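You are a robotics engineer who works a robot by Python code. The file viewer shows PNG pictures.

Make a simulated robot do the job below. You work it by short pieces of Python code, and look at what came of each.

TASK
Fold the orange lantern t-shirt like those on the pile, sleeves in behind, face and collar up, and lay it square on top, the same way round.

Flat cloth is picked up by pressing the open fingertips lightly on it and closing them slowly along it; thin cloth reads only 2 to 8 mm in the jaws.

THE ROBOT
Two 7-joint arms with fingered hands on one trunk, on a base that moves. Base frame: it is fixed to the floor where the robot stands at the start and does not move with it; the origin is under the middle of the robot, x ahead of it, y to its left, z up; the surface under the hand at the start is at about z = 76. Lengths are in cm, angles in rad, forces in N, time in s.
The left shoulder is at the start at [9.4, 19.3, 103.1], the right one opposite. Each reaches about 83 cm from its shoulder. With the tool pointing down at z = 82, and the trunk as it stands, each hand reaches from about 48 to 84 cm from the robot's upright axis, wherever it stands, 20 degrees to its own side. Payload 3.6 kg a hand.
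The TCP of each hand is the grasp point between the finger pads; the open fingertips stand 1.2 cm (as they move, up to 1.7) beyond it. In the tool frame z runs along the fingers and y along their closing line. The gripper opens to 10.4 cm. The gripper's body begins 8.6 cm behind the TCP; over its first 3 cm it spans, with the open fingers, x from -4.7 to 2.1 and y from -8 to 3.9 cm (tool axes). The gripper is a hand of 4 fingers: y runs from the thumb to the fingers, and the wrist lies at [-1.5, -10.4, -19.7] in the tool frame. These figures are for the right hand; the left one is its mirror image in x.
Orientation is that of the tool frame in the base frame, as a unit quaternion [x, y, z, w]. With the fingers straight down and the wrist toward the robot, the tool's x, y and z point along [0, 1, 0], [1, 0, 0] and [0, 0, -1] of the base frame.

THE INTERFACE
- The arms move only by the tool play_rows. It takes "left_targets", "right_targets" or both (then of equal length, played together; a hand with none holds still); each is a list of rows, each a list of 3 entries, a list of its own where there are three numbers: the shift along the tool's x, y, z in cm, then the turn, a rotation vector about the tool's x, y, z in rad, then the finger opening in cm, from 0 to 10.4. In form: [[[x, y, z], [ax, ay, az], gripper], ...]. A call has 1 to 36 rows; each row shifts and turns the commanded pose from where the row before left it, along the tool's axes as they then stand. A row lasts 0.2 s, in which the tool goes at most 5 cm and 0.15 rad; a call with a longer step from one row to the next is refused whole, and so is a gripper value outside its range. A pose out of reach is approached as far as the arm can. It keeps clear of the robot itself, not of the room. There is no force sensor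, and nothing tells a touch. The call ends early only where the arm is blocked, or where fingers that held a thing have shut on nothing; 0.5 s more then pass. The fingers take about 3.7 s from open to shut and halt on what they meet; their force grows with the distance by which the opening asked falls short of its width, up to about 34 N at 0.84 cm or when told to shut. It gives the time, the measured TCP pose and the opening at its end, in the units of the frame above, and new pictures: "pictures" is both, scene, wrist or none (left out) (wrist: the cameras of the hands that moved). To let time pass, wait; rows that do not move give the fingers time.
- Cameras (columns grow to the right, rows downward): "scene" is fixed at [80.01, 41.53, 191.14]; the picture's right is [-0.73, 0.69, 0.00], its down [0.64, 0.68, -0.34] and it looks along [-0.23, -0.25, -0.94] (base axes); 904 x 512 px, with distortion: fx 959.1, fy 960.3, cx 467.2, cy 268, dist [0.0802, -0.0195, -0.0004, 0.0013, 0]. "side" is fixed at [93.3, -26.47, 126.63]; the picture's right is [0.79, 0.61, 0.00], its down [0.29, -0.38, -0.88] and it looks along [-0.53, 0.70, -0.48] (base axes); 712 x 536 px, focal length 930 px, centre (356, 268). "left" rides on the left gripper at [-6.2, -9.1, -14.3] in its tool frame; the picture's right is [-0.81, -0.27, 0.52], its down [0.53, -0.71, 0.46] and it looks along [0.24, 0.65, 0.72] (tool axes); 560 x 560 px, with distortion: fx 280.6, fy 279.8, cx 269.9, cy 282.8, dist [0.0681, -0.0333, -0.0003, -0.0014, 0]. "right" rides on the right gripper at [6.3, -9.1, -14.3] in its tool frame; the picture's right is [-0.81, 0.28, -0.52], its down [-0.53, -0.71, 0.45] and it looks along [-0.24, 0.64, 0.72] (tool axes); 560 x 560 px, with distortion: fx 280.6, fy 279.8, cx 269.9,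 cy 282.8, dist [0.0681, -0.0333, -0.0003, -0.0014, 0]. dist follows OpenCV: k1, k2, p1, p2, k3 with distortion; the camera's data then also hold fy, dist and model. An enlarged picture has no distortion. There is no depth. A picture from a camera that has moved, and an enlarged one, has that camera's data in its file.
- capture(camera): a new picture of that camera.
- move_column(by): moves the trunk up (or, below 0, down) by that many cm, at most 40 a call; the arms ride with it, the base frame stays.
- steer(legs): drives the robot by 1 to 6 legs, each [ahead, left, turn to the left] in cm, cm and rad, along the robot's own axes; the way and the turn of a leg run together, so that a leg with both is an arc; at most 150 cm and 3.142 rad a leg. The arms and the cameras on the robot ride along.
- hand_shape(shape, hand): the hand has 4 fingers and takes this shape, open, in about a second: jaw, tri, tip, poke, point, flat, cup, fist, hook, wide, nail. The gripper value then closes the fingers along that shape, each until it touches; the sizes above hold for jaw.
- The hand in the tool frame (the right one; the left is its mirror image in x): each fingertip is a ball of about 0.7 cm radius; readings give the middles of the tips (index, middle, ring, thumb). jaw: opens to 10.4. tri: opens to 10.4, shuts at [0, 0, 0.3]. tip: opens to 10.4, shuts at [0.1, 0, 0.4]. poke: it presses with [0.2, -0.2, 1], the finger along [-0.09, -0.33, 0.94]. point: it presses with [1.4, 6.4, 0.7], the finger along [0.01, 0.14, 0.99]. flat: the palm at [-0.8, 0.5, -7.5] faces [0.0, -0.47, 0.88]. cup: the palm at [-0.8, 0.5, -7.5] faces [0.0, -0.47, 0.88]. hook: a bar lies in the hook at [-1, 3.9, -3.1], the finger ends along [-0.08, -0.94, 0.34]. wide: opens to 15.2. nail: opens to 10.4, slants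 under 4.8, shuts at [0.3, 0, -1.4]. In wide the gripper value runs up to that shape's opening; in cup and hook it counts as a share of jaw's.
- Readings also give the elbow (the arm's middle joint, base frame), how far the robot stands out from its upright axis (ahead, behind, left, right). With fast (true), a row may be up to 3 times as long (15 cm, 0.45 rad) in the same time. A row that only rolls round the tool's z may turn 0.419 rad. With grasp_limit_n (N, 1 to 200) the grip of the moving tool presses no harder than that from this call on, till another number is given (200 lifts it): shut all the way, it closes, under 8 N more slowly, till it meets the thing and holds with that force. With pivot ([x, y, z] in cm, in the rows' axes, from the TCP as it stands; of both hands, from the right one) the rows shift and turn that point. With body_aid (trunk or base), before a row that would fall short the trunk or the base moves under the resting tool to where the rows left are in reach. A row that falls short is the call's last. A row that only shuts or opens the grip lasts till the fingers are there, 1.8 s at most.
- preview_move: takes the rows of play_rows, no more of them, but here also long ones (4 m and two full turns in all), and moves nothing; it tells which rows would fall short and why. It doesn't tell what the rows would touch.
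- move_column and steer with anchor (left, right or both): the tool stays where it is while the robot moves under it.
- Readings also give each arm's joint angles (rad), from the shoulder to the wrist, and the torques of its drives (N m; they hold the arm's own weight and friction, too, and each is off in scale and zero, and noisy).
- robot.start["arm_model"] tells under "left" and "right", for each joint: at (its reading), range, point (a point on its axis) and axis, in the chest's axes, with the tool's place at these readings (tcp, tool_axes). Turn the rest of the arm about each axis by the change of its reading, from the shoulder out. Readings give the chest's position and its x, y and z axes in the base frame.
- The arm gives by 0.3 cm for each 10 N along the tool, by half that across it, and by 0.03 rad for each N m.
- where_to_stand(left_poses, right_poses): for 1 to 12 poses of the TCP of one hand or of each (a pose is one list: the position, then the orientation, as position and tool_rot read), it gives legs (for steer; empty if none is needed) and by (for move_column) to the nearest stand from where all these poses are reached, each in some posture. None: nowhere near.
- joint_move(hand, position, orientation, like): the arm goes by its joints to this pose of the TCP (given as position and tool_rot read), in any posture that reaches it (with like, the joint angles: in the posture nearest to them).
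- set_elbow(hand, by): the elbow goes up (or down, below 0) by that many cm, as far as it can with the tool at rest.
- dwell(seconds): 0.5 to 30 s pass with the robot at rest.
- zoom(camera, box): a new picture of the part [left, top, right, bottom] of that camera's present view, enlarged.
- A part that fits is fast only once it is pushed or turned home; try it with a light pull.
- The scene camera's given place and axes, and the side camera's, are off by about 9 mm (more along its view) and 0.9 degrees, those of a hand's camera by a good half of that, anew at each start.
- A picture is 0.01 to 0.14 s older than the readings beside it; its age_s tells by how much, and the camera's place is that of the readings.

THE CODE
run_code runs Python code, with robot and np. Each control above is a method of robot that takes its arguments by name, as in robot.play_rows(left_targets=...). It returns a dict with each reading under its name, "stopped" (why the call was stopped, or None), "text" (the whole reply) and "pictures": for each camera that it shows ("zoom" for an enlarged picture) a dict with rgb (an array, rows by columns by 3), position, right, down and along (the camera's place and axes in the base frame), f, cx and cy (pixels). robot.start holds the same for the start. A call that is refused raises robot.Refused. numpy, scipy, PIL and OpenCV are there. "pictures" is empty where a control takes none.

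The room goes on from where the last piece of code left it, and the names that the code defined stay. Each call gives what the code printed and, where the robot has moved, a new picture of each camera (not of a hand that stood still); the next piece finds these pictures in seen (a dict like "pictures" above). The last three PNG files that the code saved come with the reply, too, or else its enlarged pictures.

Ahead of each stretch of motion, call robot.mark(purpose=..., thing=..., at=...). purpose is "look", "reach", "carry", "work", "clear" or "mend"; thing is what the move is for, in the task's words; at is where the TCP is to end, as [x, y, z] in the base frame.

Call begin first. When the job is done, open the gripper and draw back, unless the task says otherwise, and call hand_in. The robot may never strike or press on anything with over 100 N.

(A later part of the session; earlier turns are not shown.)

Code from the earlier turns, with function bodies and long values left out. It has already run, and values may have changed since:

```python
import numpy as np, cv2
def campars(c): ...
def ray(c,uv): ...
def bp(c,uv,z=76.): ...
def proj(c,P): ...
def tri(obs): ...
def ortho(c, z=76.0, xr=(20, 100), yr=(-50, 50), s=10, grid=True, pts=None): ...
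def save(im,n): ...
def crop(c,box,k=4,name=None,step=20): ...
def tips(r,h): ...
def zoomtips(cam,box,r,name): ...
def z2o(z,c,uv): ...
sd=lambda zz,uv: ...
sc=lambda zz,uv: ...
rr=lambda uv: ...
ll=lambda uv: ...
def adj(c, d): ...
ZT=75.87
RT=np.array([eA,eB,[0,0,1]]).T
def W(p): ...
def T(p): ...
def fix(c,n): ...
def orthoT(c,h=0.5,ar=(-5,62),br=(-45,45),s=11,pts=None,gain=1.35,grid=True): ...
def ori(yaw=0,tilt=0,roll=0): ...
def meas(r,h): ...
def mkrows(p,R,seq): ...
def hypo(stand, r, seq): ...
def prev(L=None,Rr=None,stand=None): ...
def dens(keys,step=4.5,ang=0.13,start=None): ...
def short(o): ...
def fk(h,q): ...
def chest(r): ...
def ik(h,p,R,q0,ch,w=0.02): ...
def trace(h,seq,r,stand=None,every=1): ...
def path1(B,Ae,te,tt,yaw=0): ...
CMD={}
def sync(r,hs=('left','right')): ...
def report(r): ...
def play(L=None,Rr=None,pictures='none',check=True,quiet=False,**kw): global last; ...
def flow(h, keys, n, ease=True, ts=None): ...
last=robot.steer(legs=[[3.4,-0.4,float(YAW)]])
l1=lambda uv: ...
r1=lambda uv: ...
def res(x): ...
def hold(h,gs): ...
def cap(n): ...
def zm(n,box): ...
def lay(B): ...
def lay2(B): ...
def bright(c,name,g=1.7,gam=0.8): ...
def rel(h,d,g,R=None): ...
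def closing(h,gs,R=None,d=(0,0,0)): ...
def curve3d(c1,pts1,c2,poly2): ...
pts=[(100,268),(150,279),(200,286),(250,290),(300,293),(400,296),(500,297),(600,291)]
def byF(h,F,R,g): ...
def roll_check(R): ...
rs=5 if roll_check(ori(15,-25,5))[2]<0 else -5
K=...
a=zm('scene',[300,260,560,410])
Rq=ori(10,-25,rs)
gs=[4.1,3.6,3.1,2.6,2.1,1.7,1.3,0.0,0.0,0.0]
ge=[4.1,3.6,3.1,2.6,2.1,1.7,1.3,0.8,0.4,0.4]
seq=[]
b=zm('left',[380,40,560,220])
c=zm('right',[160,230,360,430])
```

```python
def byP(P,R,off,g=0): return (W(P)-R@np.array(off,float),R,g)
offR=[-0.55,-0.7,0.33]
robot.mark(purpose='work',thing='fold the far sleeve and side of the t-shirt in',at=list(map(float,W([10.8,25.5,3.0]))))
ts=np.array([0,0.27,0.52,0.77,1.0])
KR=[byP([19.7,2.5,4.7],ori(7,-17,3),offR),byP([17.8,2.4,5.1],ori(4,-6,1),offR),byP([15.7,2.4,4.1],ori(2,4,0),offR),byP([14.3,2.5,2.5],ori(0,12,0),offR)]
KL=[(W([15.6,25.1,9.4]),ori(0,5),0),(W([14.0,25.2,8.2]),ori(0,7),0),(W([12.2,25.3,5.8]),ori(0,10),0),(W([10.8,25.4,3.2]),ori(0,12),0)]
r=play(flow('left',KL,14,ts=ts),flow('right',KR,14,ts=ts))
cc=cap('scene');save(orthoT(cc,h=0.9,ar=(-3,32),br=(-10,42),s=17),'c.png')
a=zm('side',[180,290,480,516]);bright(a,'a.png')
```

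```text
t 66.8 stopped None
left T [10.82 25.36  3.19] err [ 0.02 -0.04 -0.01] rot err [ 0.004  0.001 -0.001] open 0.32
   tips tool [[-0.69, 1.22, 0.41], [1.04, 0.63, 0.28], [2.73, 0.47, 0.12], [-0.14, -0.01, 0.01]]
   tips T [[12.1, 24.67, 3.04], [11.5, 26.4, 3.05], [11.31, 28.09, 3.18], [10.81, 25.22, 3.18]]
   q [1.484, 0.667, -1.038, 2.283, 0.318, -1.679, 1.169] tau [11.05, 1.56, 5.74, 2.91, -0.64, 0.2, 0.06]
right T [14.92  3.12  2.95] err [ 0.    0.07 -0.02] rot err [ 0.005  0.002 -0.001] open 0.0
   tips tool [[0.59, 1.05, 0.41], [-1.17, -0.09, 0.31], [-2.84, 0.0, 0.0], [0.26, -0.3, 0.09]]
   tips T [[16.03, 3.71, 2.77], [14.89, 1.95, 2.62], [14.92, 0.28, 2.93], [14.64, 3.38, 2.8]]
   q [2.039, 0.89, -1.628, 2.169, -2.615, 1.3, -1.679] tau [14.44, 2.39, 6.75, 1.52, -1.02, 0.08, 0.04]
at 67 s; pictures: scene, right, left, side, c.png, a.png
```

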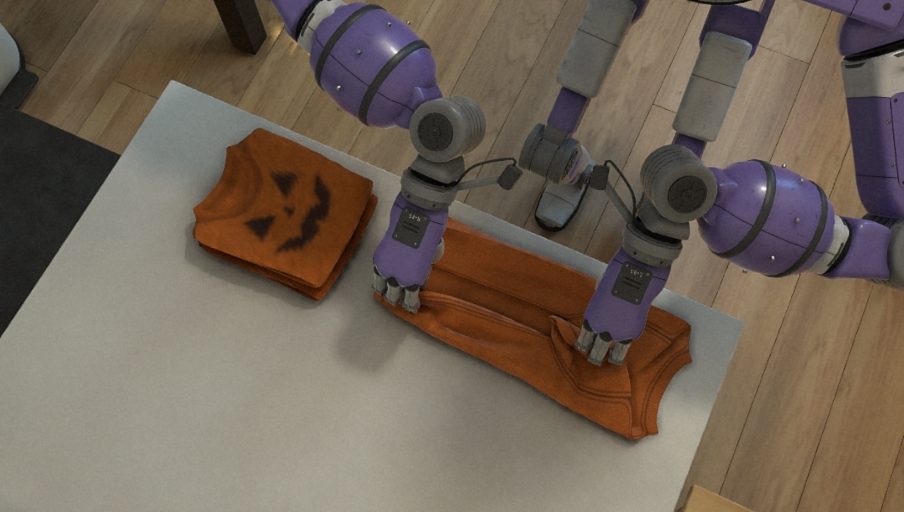

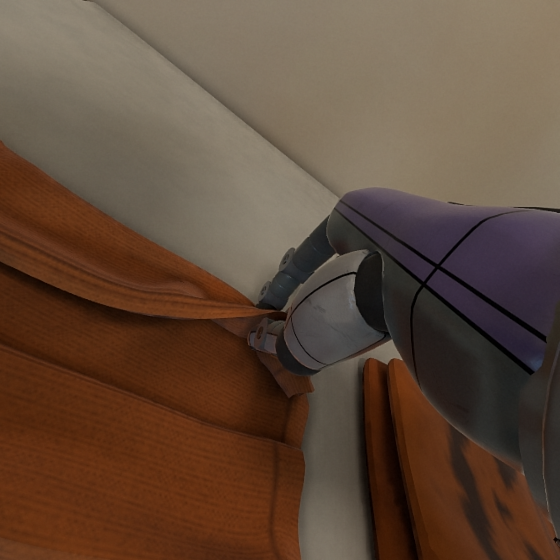

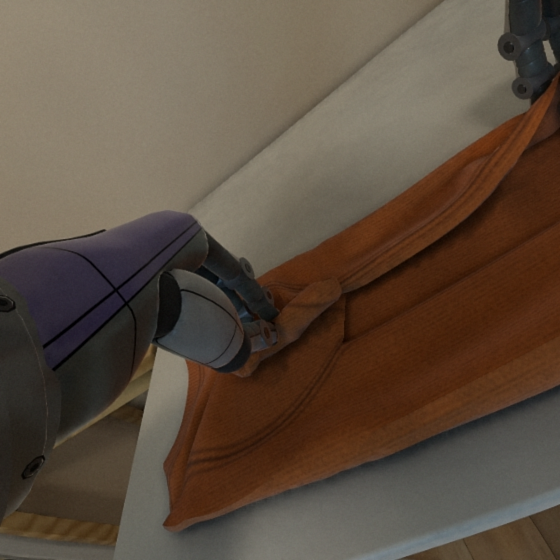

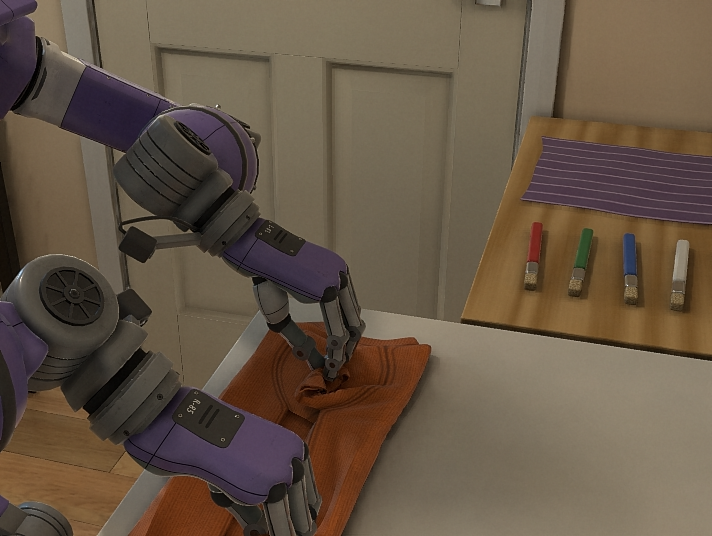

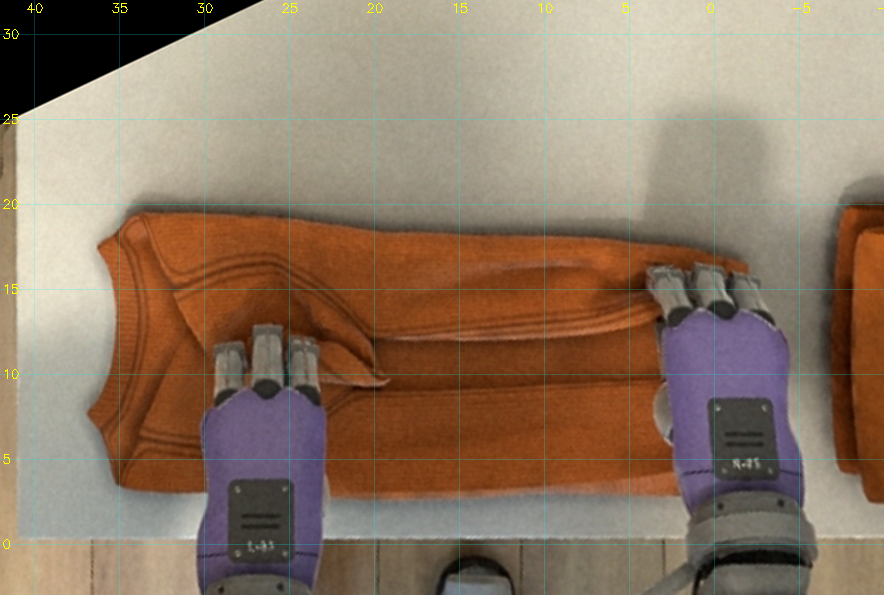

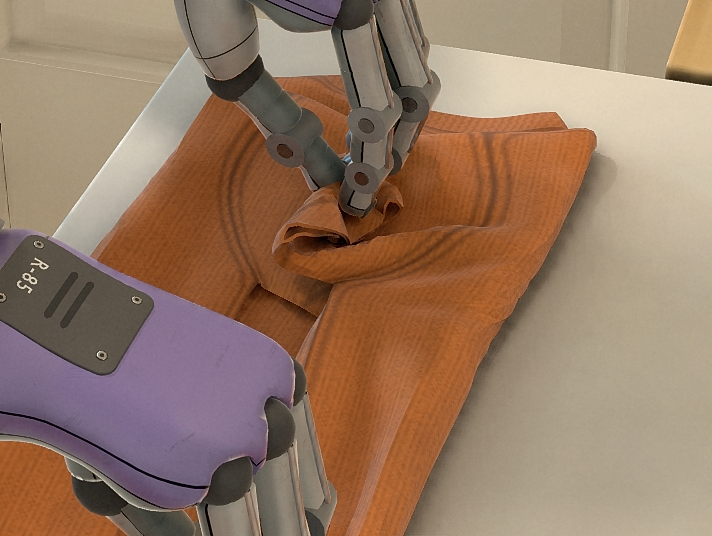

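```python
robot.mark(purpose='clear',thing='second side fold of the t-shirt',at=list(map(float,W([11,27,11]))))
L=[rel('left',[0,0,0],1.3),rel('left',[0,0,0],1.85),rel('left',[-0.1,0,0],2.4),rel('left',[-0.3,0,0.1],2.95),rel('left',[-0.6,0,0.5],3.5),rel('left',[-0.9,0,1.3],4),rel('left',[-1,0,2.5],4,ori(0,10)),rel('left',[-0.8,0.5,4.2],4,ori(0,7)),rel('left',[-0.4,1.5,6],4,ori(0,4)),rel('left',[0,2.5,7.3],4,ori(0,2)),rel('left',[0.2,3,7.8],4,ori(0,0))]
Rr=[rel('right',[0,0,0],1.3),rel('right',[-0.3,0,0],1.85),rel('right',[-1.0,0,-0.1],2.4,ori(0,10)),rel('right',[-1.9,0,-0.2],2.95,ori(0,7)),rel('right',[-2.9,0,-0.2],3.5,ori(0,4)),rel('right',[-3.8,0,0.1],4,ori(0,2)),rel('right',[-4.4,0,1.3],4,ori(0,0)),rel('right',[-4.6,-0.5,3.3],4,ori(0,0)),rel('right',[-4.6,-1.8,5.5],4,ori(0,0)),rel('right',[-4.6,-3.2,7.2],4,ori(0,0)),rel('right',[-4.6,-4,8],4,ori(0,0))]
r=play(L,Rr)
cc=cap('scene');save(orthoT(cc,h=0.9,ar=(-3,32),br=(-10,42),s=17),'c.png')
a=zm('side',[180,290,480,516]);bright(a,'a.png')
```

```text
t 70.2 stopped None
left T [10.97 28.36 11.03] err [-0.03 -0.04  0.03] rot err [ 0.     0.    -0.003] open 3.94
   tips tool [[-0.6, 2.71, 0.4], [1.08, 2.66, 0.45], [2.77, 2.78, 0.13], [0.08, -2.81, 0.29]]
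   tips T [[13.67, 27.75, 10.63], [13.63, 29.43, 10.58], [13.75, 31.12, 10.9], [8.16, 28.45, 10.74]]
   q [1.724, 0.684, -0.869, 2.183, 0.81, -1.845, 1.073] tau [12.54, 1.35, 5.91, 1.57, -0.59, 0.22, 0.04]
right T [10.33 -0.93 10.98] err [0.02 0.02 0.01] rot err [ 0.002 -0.003 -0.001] open 3.65
   tips tool [[0.59, 2.66, 0.43], [-1.03, 2.7, 0.35], [-2.81, 2.73, -0.04], [0.01, -2.8, 0.31]]
   tips T [[12.99, -0.34, 10.56], [13.03, -1.96, 10.64], [13.06, -3.74, 11.02], [7.53, -0.92, 10.66]]
   q [2.262, 1.04, -1.503, 2.236, -2.084, 1.412, -1.909] tau [13.66, 0.3, 6.79, -1.07, -0.87, -0.12, -0.02]
at 70 s; pictures: scene, right, left, side, c.png, a.png
```

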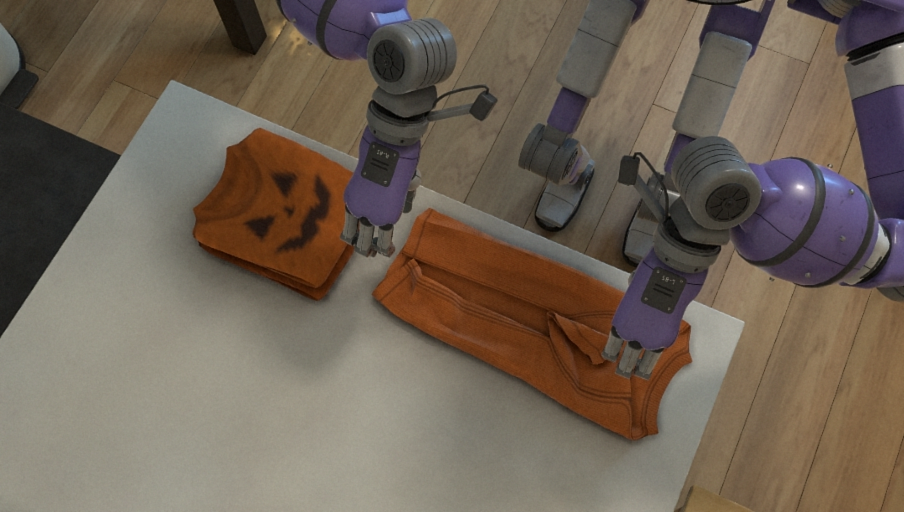

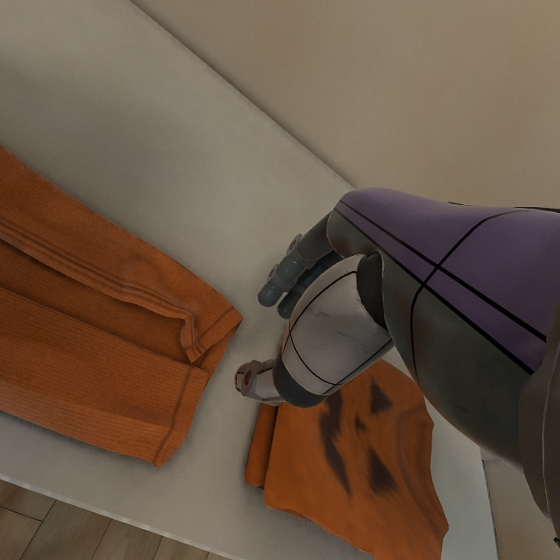

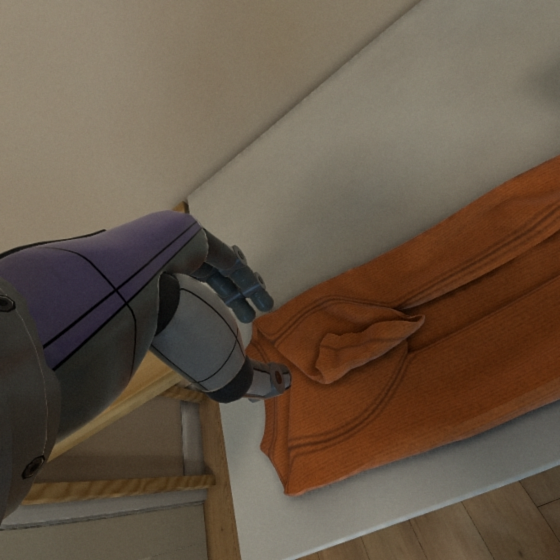

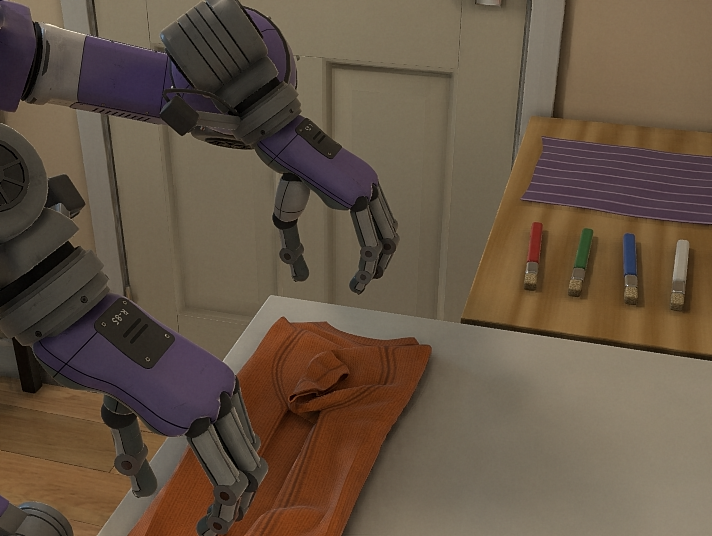

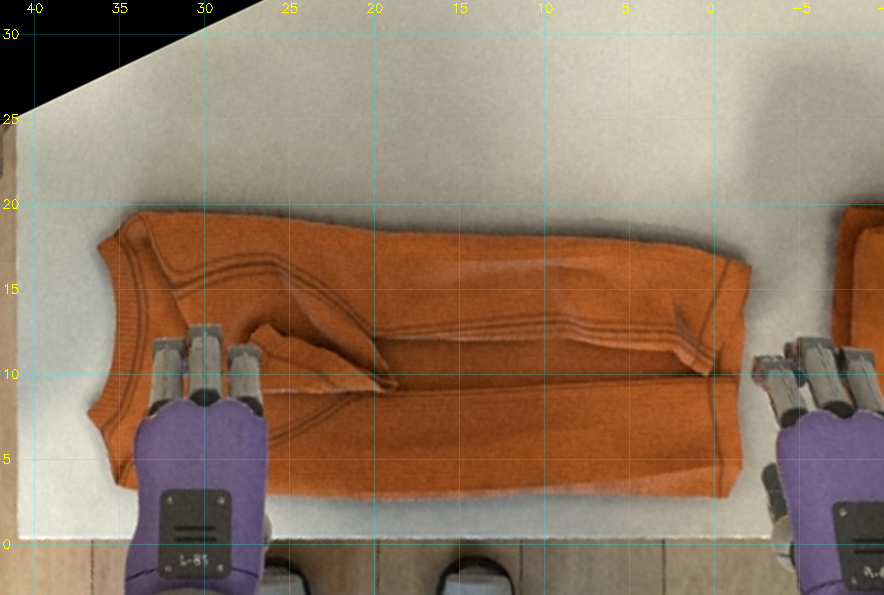

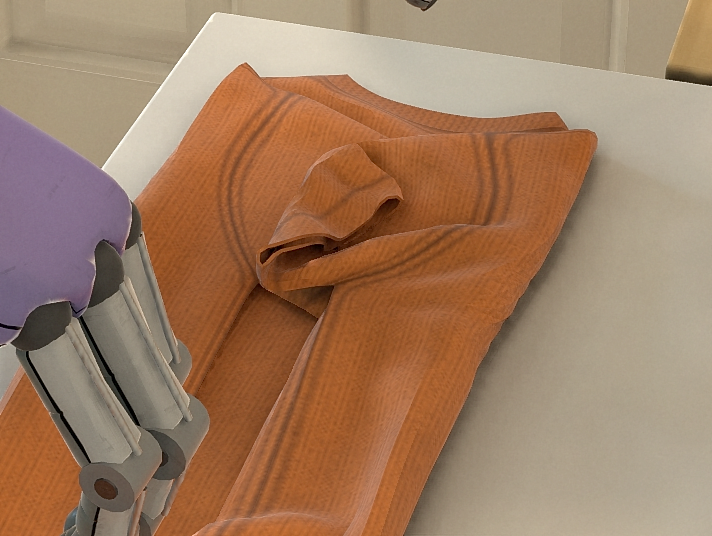

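```python
cl,cs,cr=cap('left'),cap('side'),cap('right')
za=zm('side',[265,325,385,415]);bright(za,'a.png');zb=zm('left',[290,270,440,420]);bright(zb,'b.png');zc=zm('scene',[520,290,660,400]);bright(zc,'c.png')
```

```text
at 70 s; pictures: a.png, b.png, c.png
```

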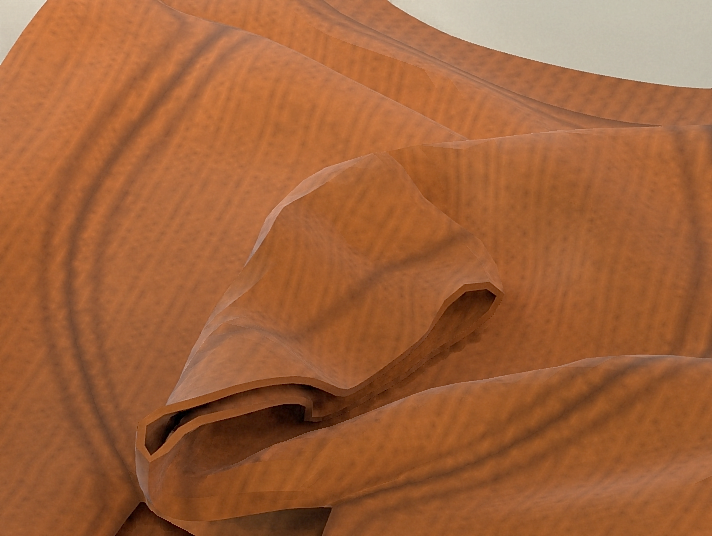

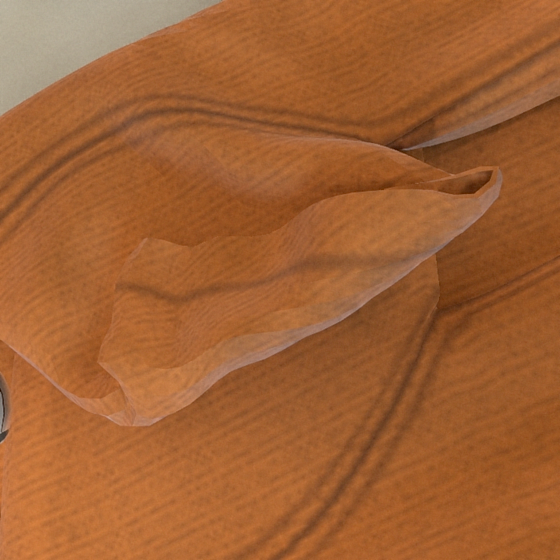

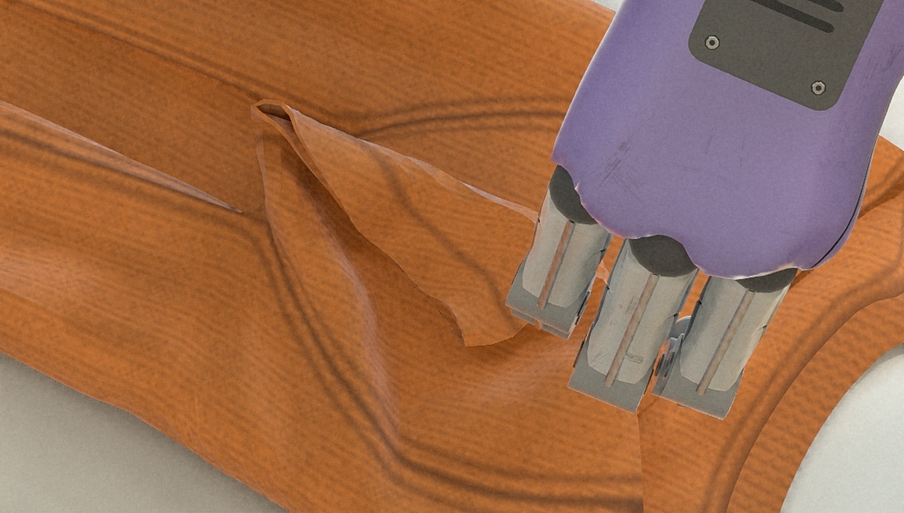

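```python
for nm,ob in dict(tip=[(za,(502,292)),(zb,(146,238)),(zc,(465,345))],lowc=[(za,(148,458)),(zb,(500,168)),(zc,(254,105))],mid=[(za,(346,392)),(zb,(272,232))],crestL=[(za,(385,152)),(zb,(110,400))],pit=[(za,(331,508)),(zb,(392,148)),(zc,(245,212))],pitN=[(za,(143,503)),(zb,(437,310))]).items():
    X,e=tri(ob);print(nm,T(X),np.round(e,2))
# cuff edge, shoulder seam
for o in curve3d(za,[(200,400),(260,383),(310,380),(346,392),(400,355),(450,298)],zb,[(146,238),(190,247),(230,238),(272,232),(320,202),(380,190),(440,188),(490,192)]):print('cuff',o)
for o in curve3d(za,[(420,470),(520,425),(620,375),(690,300),(690,200)],zb,[(392,146),(320,133),(240,115),(160,105),(100,135),(40,185),(0,220)]):print('seam',o)
```

```text
tip [13.354 26.248  2.02 ] [0.04 0.04 0.05]
lowc [10.174 18.858  3.51 ] [0.03 0.03 0.05]
mid [11.833 23.388  1.928] [0.17 0.17]
crestL [10.378 28.753  2.287] [0.29 0.29]
pit [12.45  20.023  2.121] [0.12 0.24 0.28]
pitN [ 9.136 21.319  0.685] [0.03 0.03]
cuff (array([10.46, 20.23,  3.63]), np.float64(0.8))
cuff (array([11.07, 21.16,  3.41]), np.float64(0.2))
cuff (array([11.56, 22.02,  2.96]), np.float64(0.1))
cuff (array([11.88, 22.76,  2.28]), np.float64(0.2))
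cuff (array([12.27, 24.25,  2.01]), np.float64(0.5))
cuff (array([12.69, 25.53,  2.28]), np.float64(0.3))
seam (array([13.47, 21.35,  2.18]), np.float64(0.5))
seam (array([14.66, 22.57,  2.38]), np.float64(0.6))
seam (array([15.83, 23.96,  2.56]), np.float64(0.7))
seam (array([16.31, 26.34,  2.41]), np.float64(0.5))
seam (array([15.7 , 28.65,  2.63]), np.float64(0.2))
at 70 s; pictures: none, as the robot has not moved
```

```python
za=zm('right',[110,290,290,470]);bright(za,'a.png');zc=zm('scene',[350,200,500,330]);bright(zc,'b.png')
save(orthoT(zm('scene',[340,190,520,350]),h=1.0,ar=(0,21),br=(-9,14),s=36),'c.png')
```

```text
at 70 s; pictures: a.png, b.png, c.png
```

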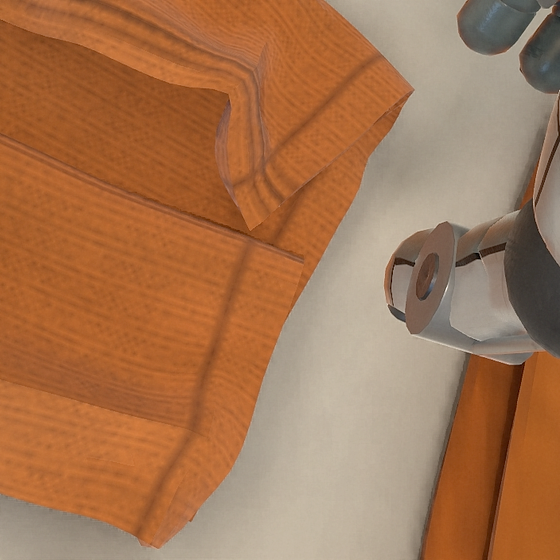

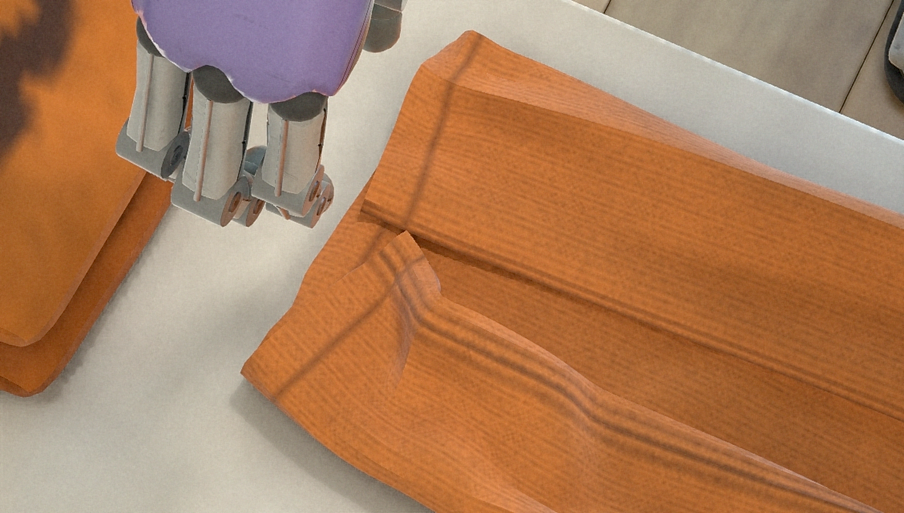

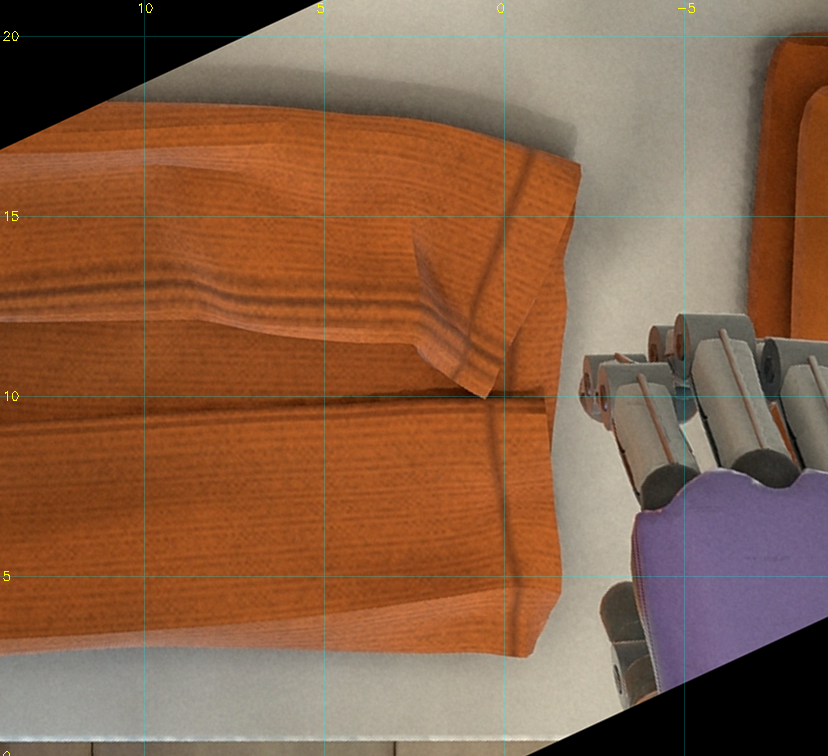

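```python
for nm,ob in dict(farC=[(zc,(243,372)),(za,(414,90))],farFlap=[(zc,(406,231)),(za,(249,229))],nearFlap=[(zc,(364,203)),(za,(303,260))],nearC=[(zc,(472,30)),(za,(157,547))],kink=[(zc,(441,294)),(za,(229,93))]).items():
    X,e=tri(ob);print(nm,T(X),np.round(e,2))
Y=90
KR=[(W([9.5,1.9,6]),ori(Y,1),3.9),(W([9.4,1.9,1.65]),ori(Y,1),3.9),(W([9.6,4,8.1]),ori(Y,5),0),(W([10,8.9,12.9]),ori(Y,0),0),(W([10.3,15,14.4]),ori(Y,-8),0),(W([10.7,21,12.3]),ori(Y,-15),0),(W([11,27,5]),ori(Y,-22),0),(W([11,25,10]),ori(Y,-10),3),(W([10.5,15,6]),ori(Y,20),5),(W([10.5,16,2.8]),ori(Y,30),5),(W([10.5,28,18]),ori(Y,10),0),(W([10.5,0,27]),ori(Y,0),0),(W([11,-24,26]),ori(Y,-10),0),(W([11,-9,6]),ori(Y,-30),0)]
KL=[(W([7,42,13]),ori(0,0),4)]*len(KR)
o=prev(KL,KR);print(o['text'])
trace('right',KR,last,None,3)
```

```text
farC [16.471 -1.999  1.275] [0.05 0.05]
farFlap [10.098  0.677  1.417] [0.02 0.02]
nearFlap [ 9.909 -0.902  1.751] [0. 0.]
nearC [ 3.07  -0.458  1.816] [0.07 0.07]
kink [12.167  3.058  3.488] [0.02 0.02]
right hand would fall short: row 1, 2, 3, 4, 5, 6, 7, 8, 9, 10, 11, 12, 13, 14 (row 1: joint 7 at its end (1 is at the shoulder); short by 2.6 cm and 0.733 rad; another posture of the arm reaches the last pose; with body_aid the robot looks for a place from which the rows are in reach)
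left fingertips at the last pose, as now bent (base frame): [[41.3, 42.1, 88.4], [40.7, 43.7, 88.4], [40.1, 45.3, 88.7], [36.0, 40.6, 88.5]]
right fingertips at the last pose, as now bent (base frame): [[59.7, -2.5, 80.2], [61.3, -1.9, 80.2], [62.8, -1.0, 80.5], [62.0, -6.7, 83.0]]
r 0 [57.  3. 86.] [ 2.24  1.07 -1.49  2.23 -2.06  1.33 -2.04] err 0.00 elbow [ 45. -32. 104.]
r 3 [57.  4. 85.] [ 2.16  1.13 -1.44  2.17 -1.91  1.1  -2.5 ] err 0.00 elbow [ 44. -33. 103.]
r 6 [56.  4. 84.] [ 2.55  1.1  -1.96  2.08 -1.57  0.78 -2.98] err 0.59 elbow [ 44. -33. 108.]
r 9 [56.  5. 83.] [ 2.93  0.84 -2.55  2.18 -1.64  0.34 -2.98] err 6.99 elbow [ 44. -28. 116.]
r 12 [56.  5. 82.] [ 2.85  0.74 -2.55  2.22 -1.89  0.25 -2.98] err 12.38 elbow [ 46. -25. 116.]
r 15 [55.  7. 84.] [ 2.89  0.73 -2.55  2.22 -1.85  0.17 -2.98] err 12.25 elbow [ 45. -25. 116.]
r 18 [53. 15. 90.] [ 2.73  0.65 -2.02  2.15 -1.57  0.69 -2.98] err 11.60 elbow [ 47. -21. 115.]
r 21 [50. 24. 88.] [ 2.42  0.36 -1.62  1.87 -1.57  1.15 -2.98] err 9.37 elbow [ 50. -11. 109.]
r 24 [48. 29. 81.] [ 2.44  0.11 -1.86  1.67 -1.57  1.01 -2.98] err 8.35 elbow [ 48.  -3. 109.]
r 27 [49. 25. 85.] [ 2.58  0.37 -1.96  1.92 -1.57  0.64 -2.98] err 8.51 elbow [ 49. -12. 113.]
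r 30 [51. 20. 83.] [ 2.76  0.41 -2.53  1.7  -2.82 -0.56 -1.81] err 0.00 elbow [ 48. -15. 116.]
r 33 [51. 19. 79.] [ 2.46  0.61 -2.37  1.64 -2.74 -0.64 -2.13] err 0.00 elbow [ 50. -19. 108.]
r 36 [49. 25. 88.] [ 2.82  0.3  -2.46  1.67 -2.69 -0.56 -1.78] err 0.00 elbow [ 46. -12. 118.]
r 39 [48. 26. 95.] [ 2.95  0.17 -2.46  1.48 -2.84 -0.77 -1.45] err 2.20 elbow [ 43.  -8. 122.]
r 42 [53. 15. 99.] [ 2.95  0.32 -2.55  1.34 -2.84 -1.09 -1.52] err 7.87 elbow [ 44. -13. 121.]
r 45 [ 57.   4. 103.] [ 2.6   0.23 -2.55  0.17 -2.84 -1.99 -1.39] err 13.16 elbow [ 48.  -8. 113.]
r 48 [ 62.  -7. 102.] [ 2.53  0.45 -2.55  0.12 -2.84 -1.99 -1.58] err 16.16 elbow [ 50. -15. 110.]
r 51 [ 67. -18. 102.] [ 2.44  0.66 -2.55  0.05 -2.84 -1.99 -1.8 ] err 19.21 elbow [ 50. -21. 107.]
r 54 [ 64. -11.  92.] [ 2.27  0.56 -2.55  0.05 -2.84 -1.99 -1.84] err 22.26 elbow [ 50. -18. 102.]
r 57 [61. -4. 82.] [ 2.06  0.43 -2.55  0.05 -2.84 -1.76 -1.92] err 26.38 elbow [ 50. -15.  96.]
at 70 s; pictures: scene, side
```

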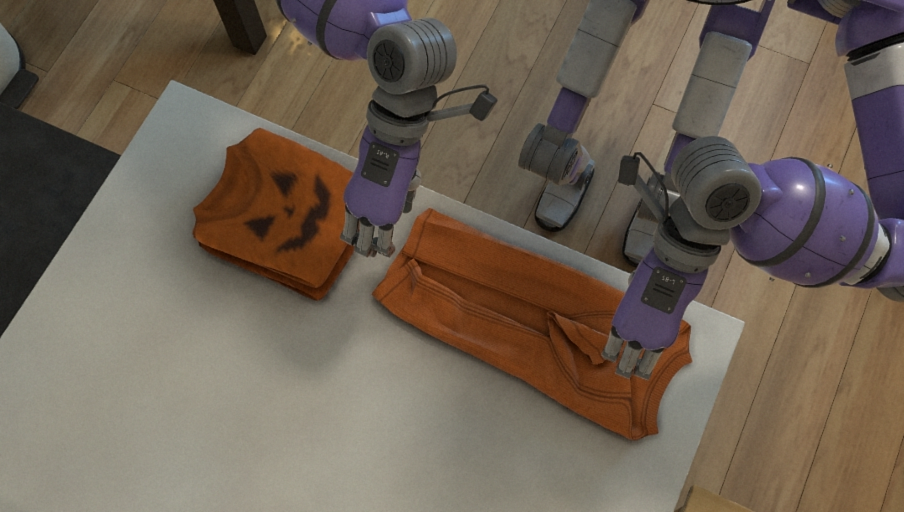

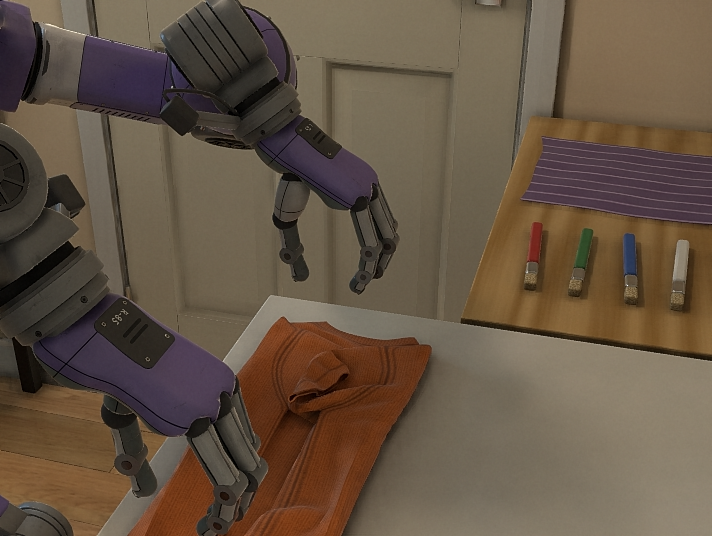

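```python
Y=-90
KL=[(W([10,12,12]),ori(-55,0),3.9),(W([9.5,1.9,6]),ori(Y,1),3.9),(W([9.4,1.9,1.65]),ori(Y,1),3.9),(W([9.6,4,8.1]),ori(Y,-5),0),(W([10,8.9,12.9]),ori(Y,0),0),(W([10.3,15,14.4]),ori(Y,10),0),(W([10.7,21,12.3]),ori(Y,20),0),(W([11,27,5]),ori(Y,30),0),(W([11,25,10]),ori(Y,10),3),(W([10.5,15,7]),ori(Y,-20),5),(W([10.5,16,2.8]),ori(Y,-30),5),(W([10.5,28,18]),ori(Y,-10),0),(W([10.5,22,27]),ori(Y,0),0)]
KR=[(W([8,-14,16]),ori(0,0),4)]+[(W([7,-24,16]),ori(0,0),4)]*(len(KL)-1)
o=prev(KL,KR);print(o['text'])
trace('left',KL,last,None,3)
```

```text
every row is in reach
left fingertips at the last pose, as now bent (base frame): [[49.7, 21.6, 102.4], [51.3, 22.3, 102.4], [52.9, 22.8, 102.7], [48.2, 27.0, 102.5]]
right fingertips at the last pose, as now bent (base frame): [[65.2, -18.1, 91.5], [65.8, -19.7, 91.5], [66.5, -21.2, 91.9], [60.3, -20.7, 91.6]]
l 0 [48. 29. 87.] [ 1.78  0.68 -0.93  2.17  0.87 -1.76  1.03] err 0.00 elbow [21. 47. 94.]
l 3 [50. 23. 87.] [ 1.9   0.63 -1.07  2.09  1.01 -1.54  0.81] err 0.00 elbow [23. 46. 96.]
l 6 [52. 17. 88.] [ 1.97  0.51 -1.14  1.96  1.17 -1.37  0.51] err 0.00 elbow [26. 44. 97.]
l 9 [54. 11. 85.] [ 1.96  0.36 -1.19  1.76  1.31 -1.25  0.11] err 0.00 elbow [29. 40. 96.]
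l 12 [56.  5. 82.] [ 1.92  0.16 -1.23  1.47  1.48 -1.2  -0.37] err 0.00 elbow [32. 35. 95.]
l 15 [55.  7. 84.] [ 2.01  0.16 -1.25  1.46  1.52 -1.3  -0.34] err 0.00 elbow [33. 35. 98.]
l 18 [53. 15. 90.] [ 1.99  0.44 -1.09  1.64  1.7  -1.29 -0.44] err 0.00 elbow [28. 43. 98.]
l 21 [50. 24. 88.] [ 1.73  0.73 -0.88  1.71  1.93 -1.22 -0.77] err 0.00 elbow [19. 48. 93.]
l 24 [48. 29. 81.] [ 1.43  0.81 -0.72  1.58  2.1  -1.22 -1.17] err 0.00 elbow [14. 48. 88.]
l 27 [49. 27. 86.] [ 1.74  0.75 -0.88  1.69  1.83 -1.35 -0.76] err 0.00 elbow [19. 48. 94.]
l 30 [50. 22. 84.] [ 1.94  0.52 -1.13  1.66  1.61 -1.44 -0.5 ] err 0.00 elbow [26. 44. 97.]
l 33 [52. 18. 81.] [ 2.07  0.29 -1.38  1.51  1.51 -1.52 -0.37] err 0.00 elbow [31. 39. 99.]
l 36 [50. 23. 85.] [ 2.14  0.47 -1.35  1.62  1.63 -1.52 -0.43] err 0.00 elbow [ 28.  43. 102.]
l 39 [47. 30. 94.] [ 2.22  0.72 -1.19  1.63  1.88 -1.57 -0.6 ] err 0.00 elbow [ 22.  48. 104.]
l 42 [ 49.  24. 103.] [ 2.33  0.58 -1.1   1.5   2.   -1.56 -0.52] err 0.00 elbow [ 25.  46. 108.]
at 70 s; pictures: scene, side
```

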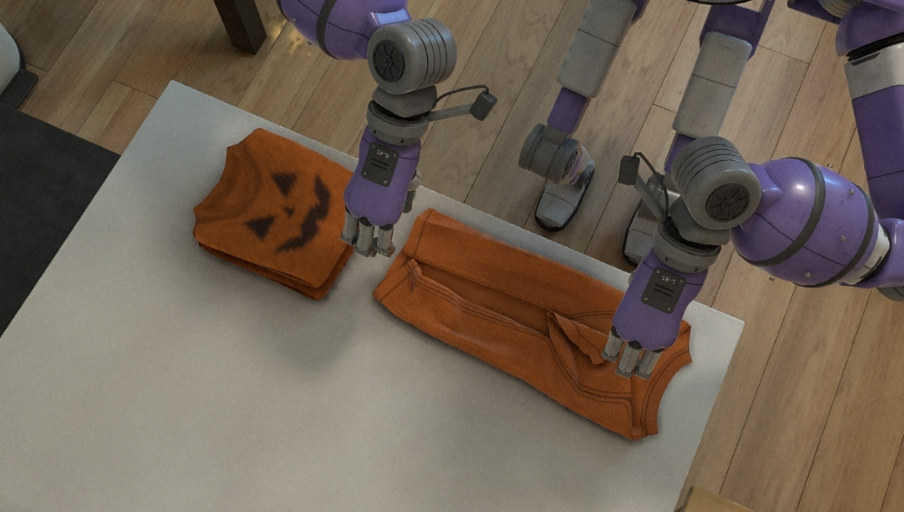

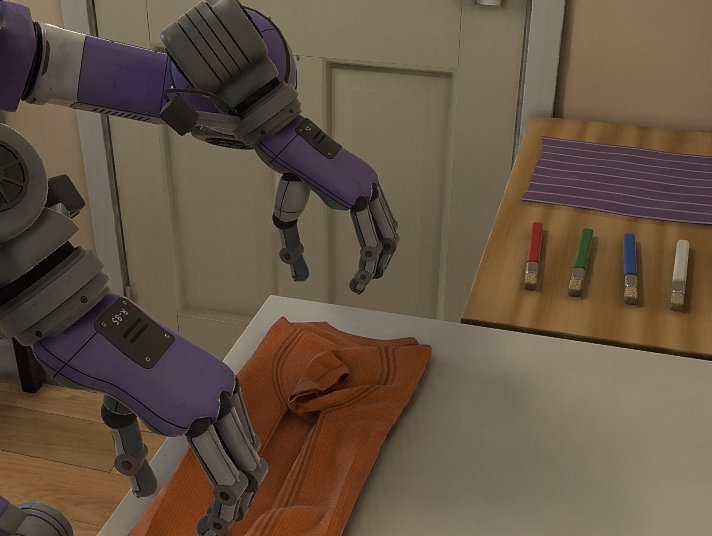

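```python
Y=-90
robot.mark(purpose='reach',thing='hem of the t-shirt',at=list(map(float,W([9.2,2.1,1.65]))))
ts=np.array([0,0.45,0.78,1.0])
L=flow('left',[(W([10,12,11]),ori(-52,0),3.9),(W([9.3,2.5,6]),ori(-88,1),3.9),(W([9.2,2.1,1.65]),ori(Y,1),3.9)],21,ts=ts)
Rr=flow('right',[(W([8,-15,12.5]),ori(0,0),3.9),(W([7,-20,13]),ori(0,0),3.9),(W([7,-20,13]),ori(0,0),3.9)],21,ts=ts)
r=play(L,Rr)
a=zm('right',[0,270,250,520]);bright(a,'a.png');b=zm('left',[160,230,400,470]);bright(b,'b.png')
```

```text
t 75.0 stopped None
left T [9.19 2.1  1.63] err [-0.01  0.   -0.02] rot err [-0.001 -0.001  0.   ] open 4.03
   tips tool [[-0.6, 2.71, 0.4], [1.08, 2.66, 0.45], [2.78, 2.66, 0.07], [0.08, -2.81, 0.29]]
   tips T [[8.59, -0.62, 1.28], [10.27, -0.57, 1.23], [11.97, -0.56, 1.61], [9.27, 4.91, 1.29]]
   q [1.709, 0.119, -1.075, 1.47, 1.285, -1.29, -0.436] tau [13.74, -2.27, 5.33, 3.67, 0.34, 0.41, 0.07]
right T [  7.02 -19.95  12.97] err [ 0.02  0.05 -0.03] rot err [ 0.002 -0.003 -0.001] open 3.74
   tips tool [[0.53, 2.62, 0.34], [-1.13, 2.58, 0.4], [-2.77, 2.66, 0.04], [0.01, -2.8, 0.31]]
   tips T [[9.64, -19.42, 12.64], [9.6, -21.08, 12.58], [9.67, -22.72, 12.93], [4.22, -19.94, 12.65]]
   q [2.222, 1.587, -1.395, 2.135, -1.82, 1.185, -2.539] tau [7.95, 1.09, 7.29, -0.5, -0.41, -0.68, 0.06]
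at 76 s; pictures: scene, right, left, side, a.png, b.png
```

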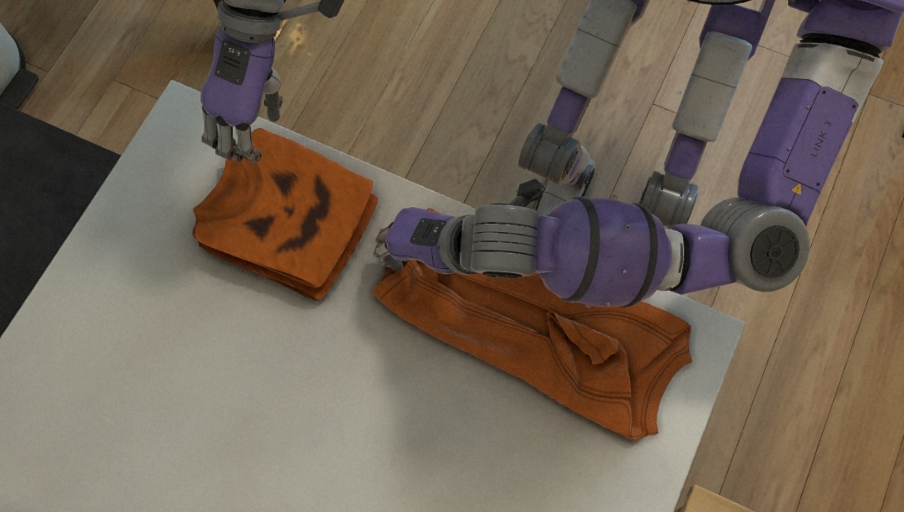

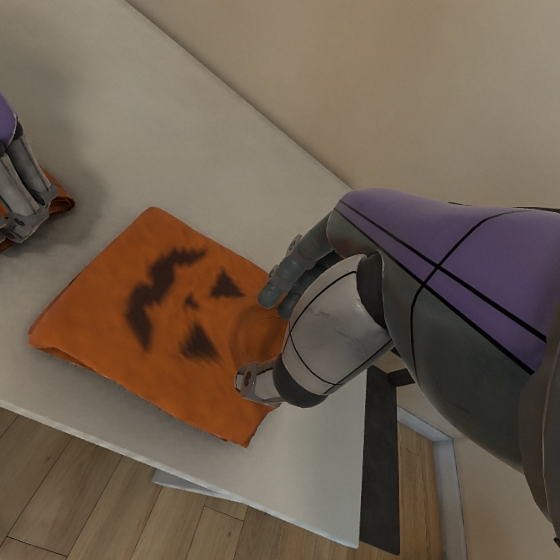

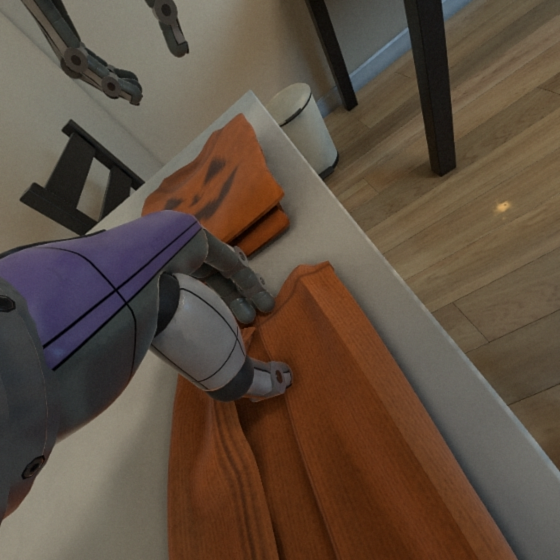

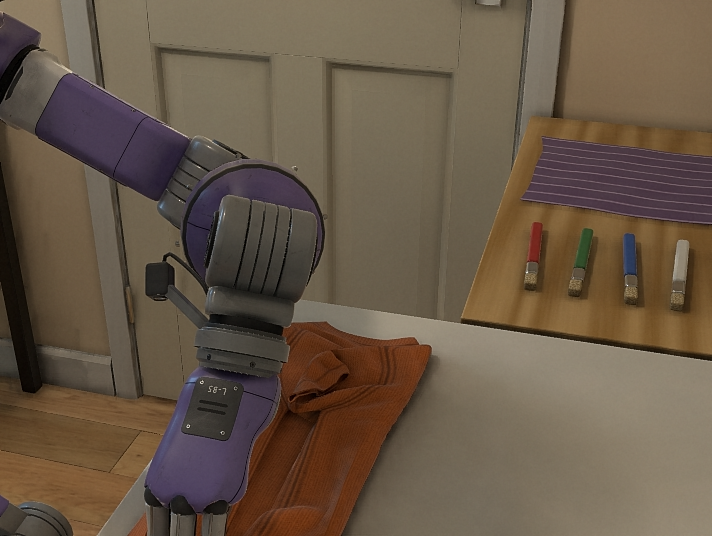

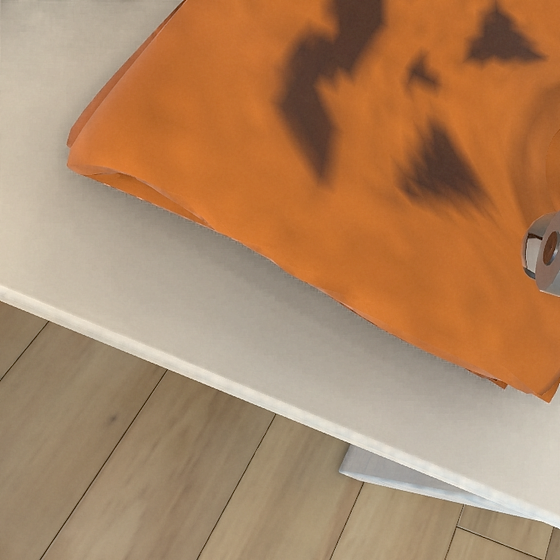

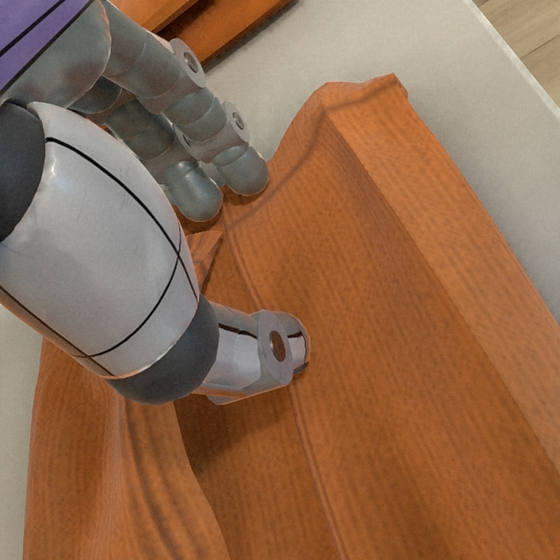

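```python
r=play(flow('left',[(W([9.2,2.1,1.28]),ori(Y,1),3.9)],2,ease=False))
e=(meas(r,'left')[0]-CMD['left'][0])[2]
if e>0.12:
    robot.mark(purpose='work',thing='pinch the hem of the t-shirt',at=list(map(float,CMD['left'][0])))
    r=play(hold('left',[3.5,3.1,2.7,2.35,2.0,1.65,1.3,0,0]))
a=zm('right',[0,160,130,290]);bright(a,'a.png');b=zm('left',[160,230,400,470]);bright(b,'b.png')
```

```text
t 76.8 stopped None
left T [9.16 2.08 1.56] err [-0.04 -0.02  0.28] rot err [ 0.001 -0.003  0.   ] open 4.0
   tips tool [[-0.68, 2.63, 0.37], [1.1, 2.61, 0.35], [2.78, 2.66, 0.07], [0.08, -2.81, 0.29]]
   tips T [[8.48, -0.55, 1.23], [10.26, -0.53, 1.26], [11.94, -0.58, 1.54], [9.24, 4.89, 1.22]]
   q [1.709, 0.119, -1.077, 1.47, 1.283, -1.29, -0.438] tau [12.35, -1.88, 4.09, 2.66, 0.05, 0.07, 0.02]
right T [  6.99 -19.96  12.97] err [-0.01  0.04 -0.03] rot err [ 0.002 -0.003 -0.001] open 3.74
   tips tool [[0.53, 2.62, 0.34], [-1.13, 2.58, 0.4], [-2.77, 2.66, 0.04], [0.01, -2.8, 0.31]]
   tips T [[9.61, -19.43, 12.64], [9.57, -21.09, 12.58], [9.65, -22.73, 12.93], [4.19, -19.95, 12.65]]
   q [2.222, 1.587, -1.395, 2.135, -1.82, 1.185, -2.539] tau [8.0, 0.77, 7.16, -0.45, -0.46, -0.62, 0.05]
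t 80.0 stopped None
left T [9.22 2.03 1.53] err [ 0.02 -0.07  0.25] rot err [-0.005 -0.002  0.   ] open 0.64
   tips tool [[-0.65, 1.1, 0.41], [1.08, 0.96, 0.17], [2.79, 0.57, 0.0], [-0.08, -0.36, -0.07]]
   tips T [[8.57, 0.92, 1.14], [10.3, 1.07, 1.38], [12.01, 1.46, 1.55], [9.14, 2.39, 1.59]]
   q [1.707, 0.119, -1.075, 1.466, 1.285, -1.286, -0.442] tau [12.54, -1.75, 3.88, 2.63, 0.12, -0.1, 0.04]
right T [  6.99 -19.95  12.98] err [-0.01  0.05 -0.02] rot err [ 0.002 -0.003 -0.001] open 3.74
   tips tool [[0.53, 2.62, 0.34], [-1.13, 2.58, 0.4], [-2.77, 2.66, 0.04], [0.01, -2.8, 0.31]]
   tips T [[9.61, -19.42, 12.65], [9.57, -21.08, 12.59], [9.65, -22.73, 12.94], [4.19, -19.94, 12.66]]
   q [2.222, 1.587, -1.395, 2.135, -1.82, 1.185, -2.539] tau [7.96, 0.61, 7.09, -0.69, -0.49, -0.69, 0.03]
at 81 s; pictures: scene, left, side, a.png, b.png
```

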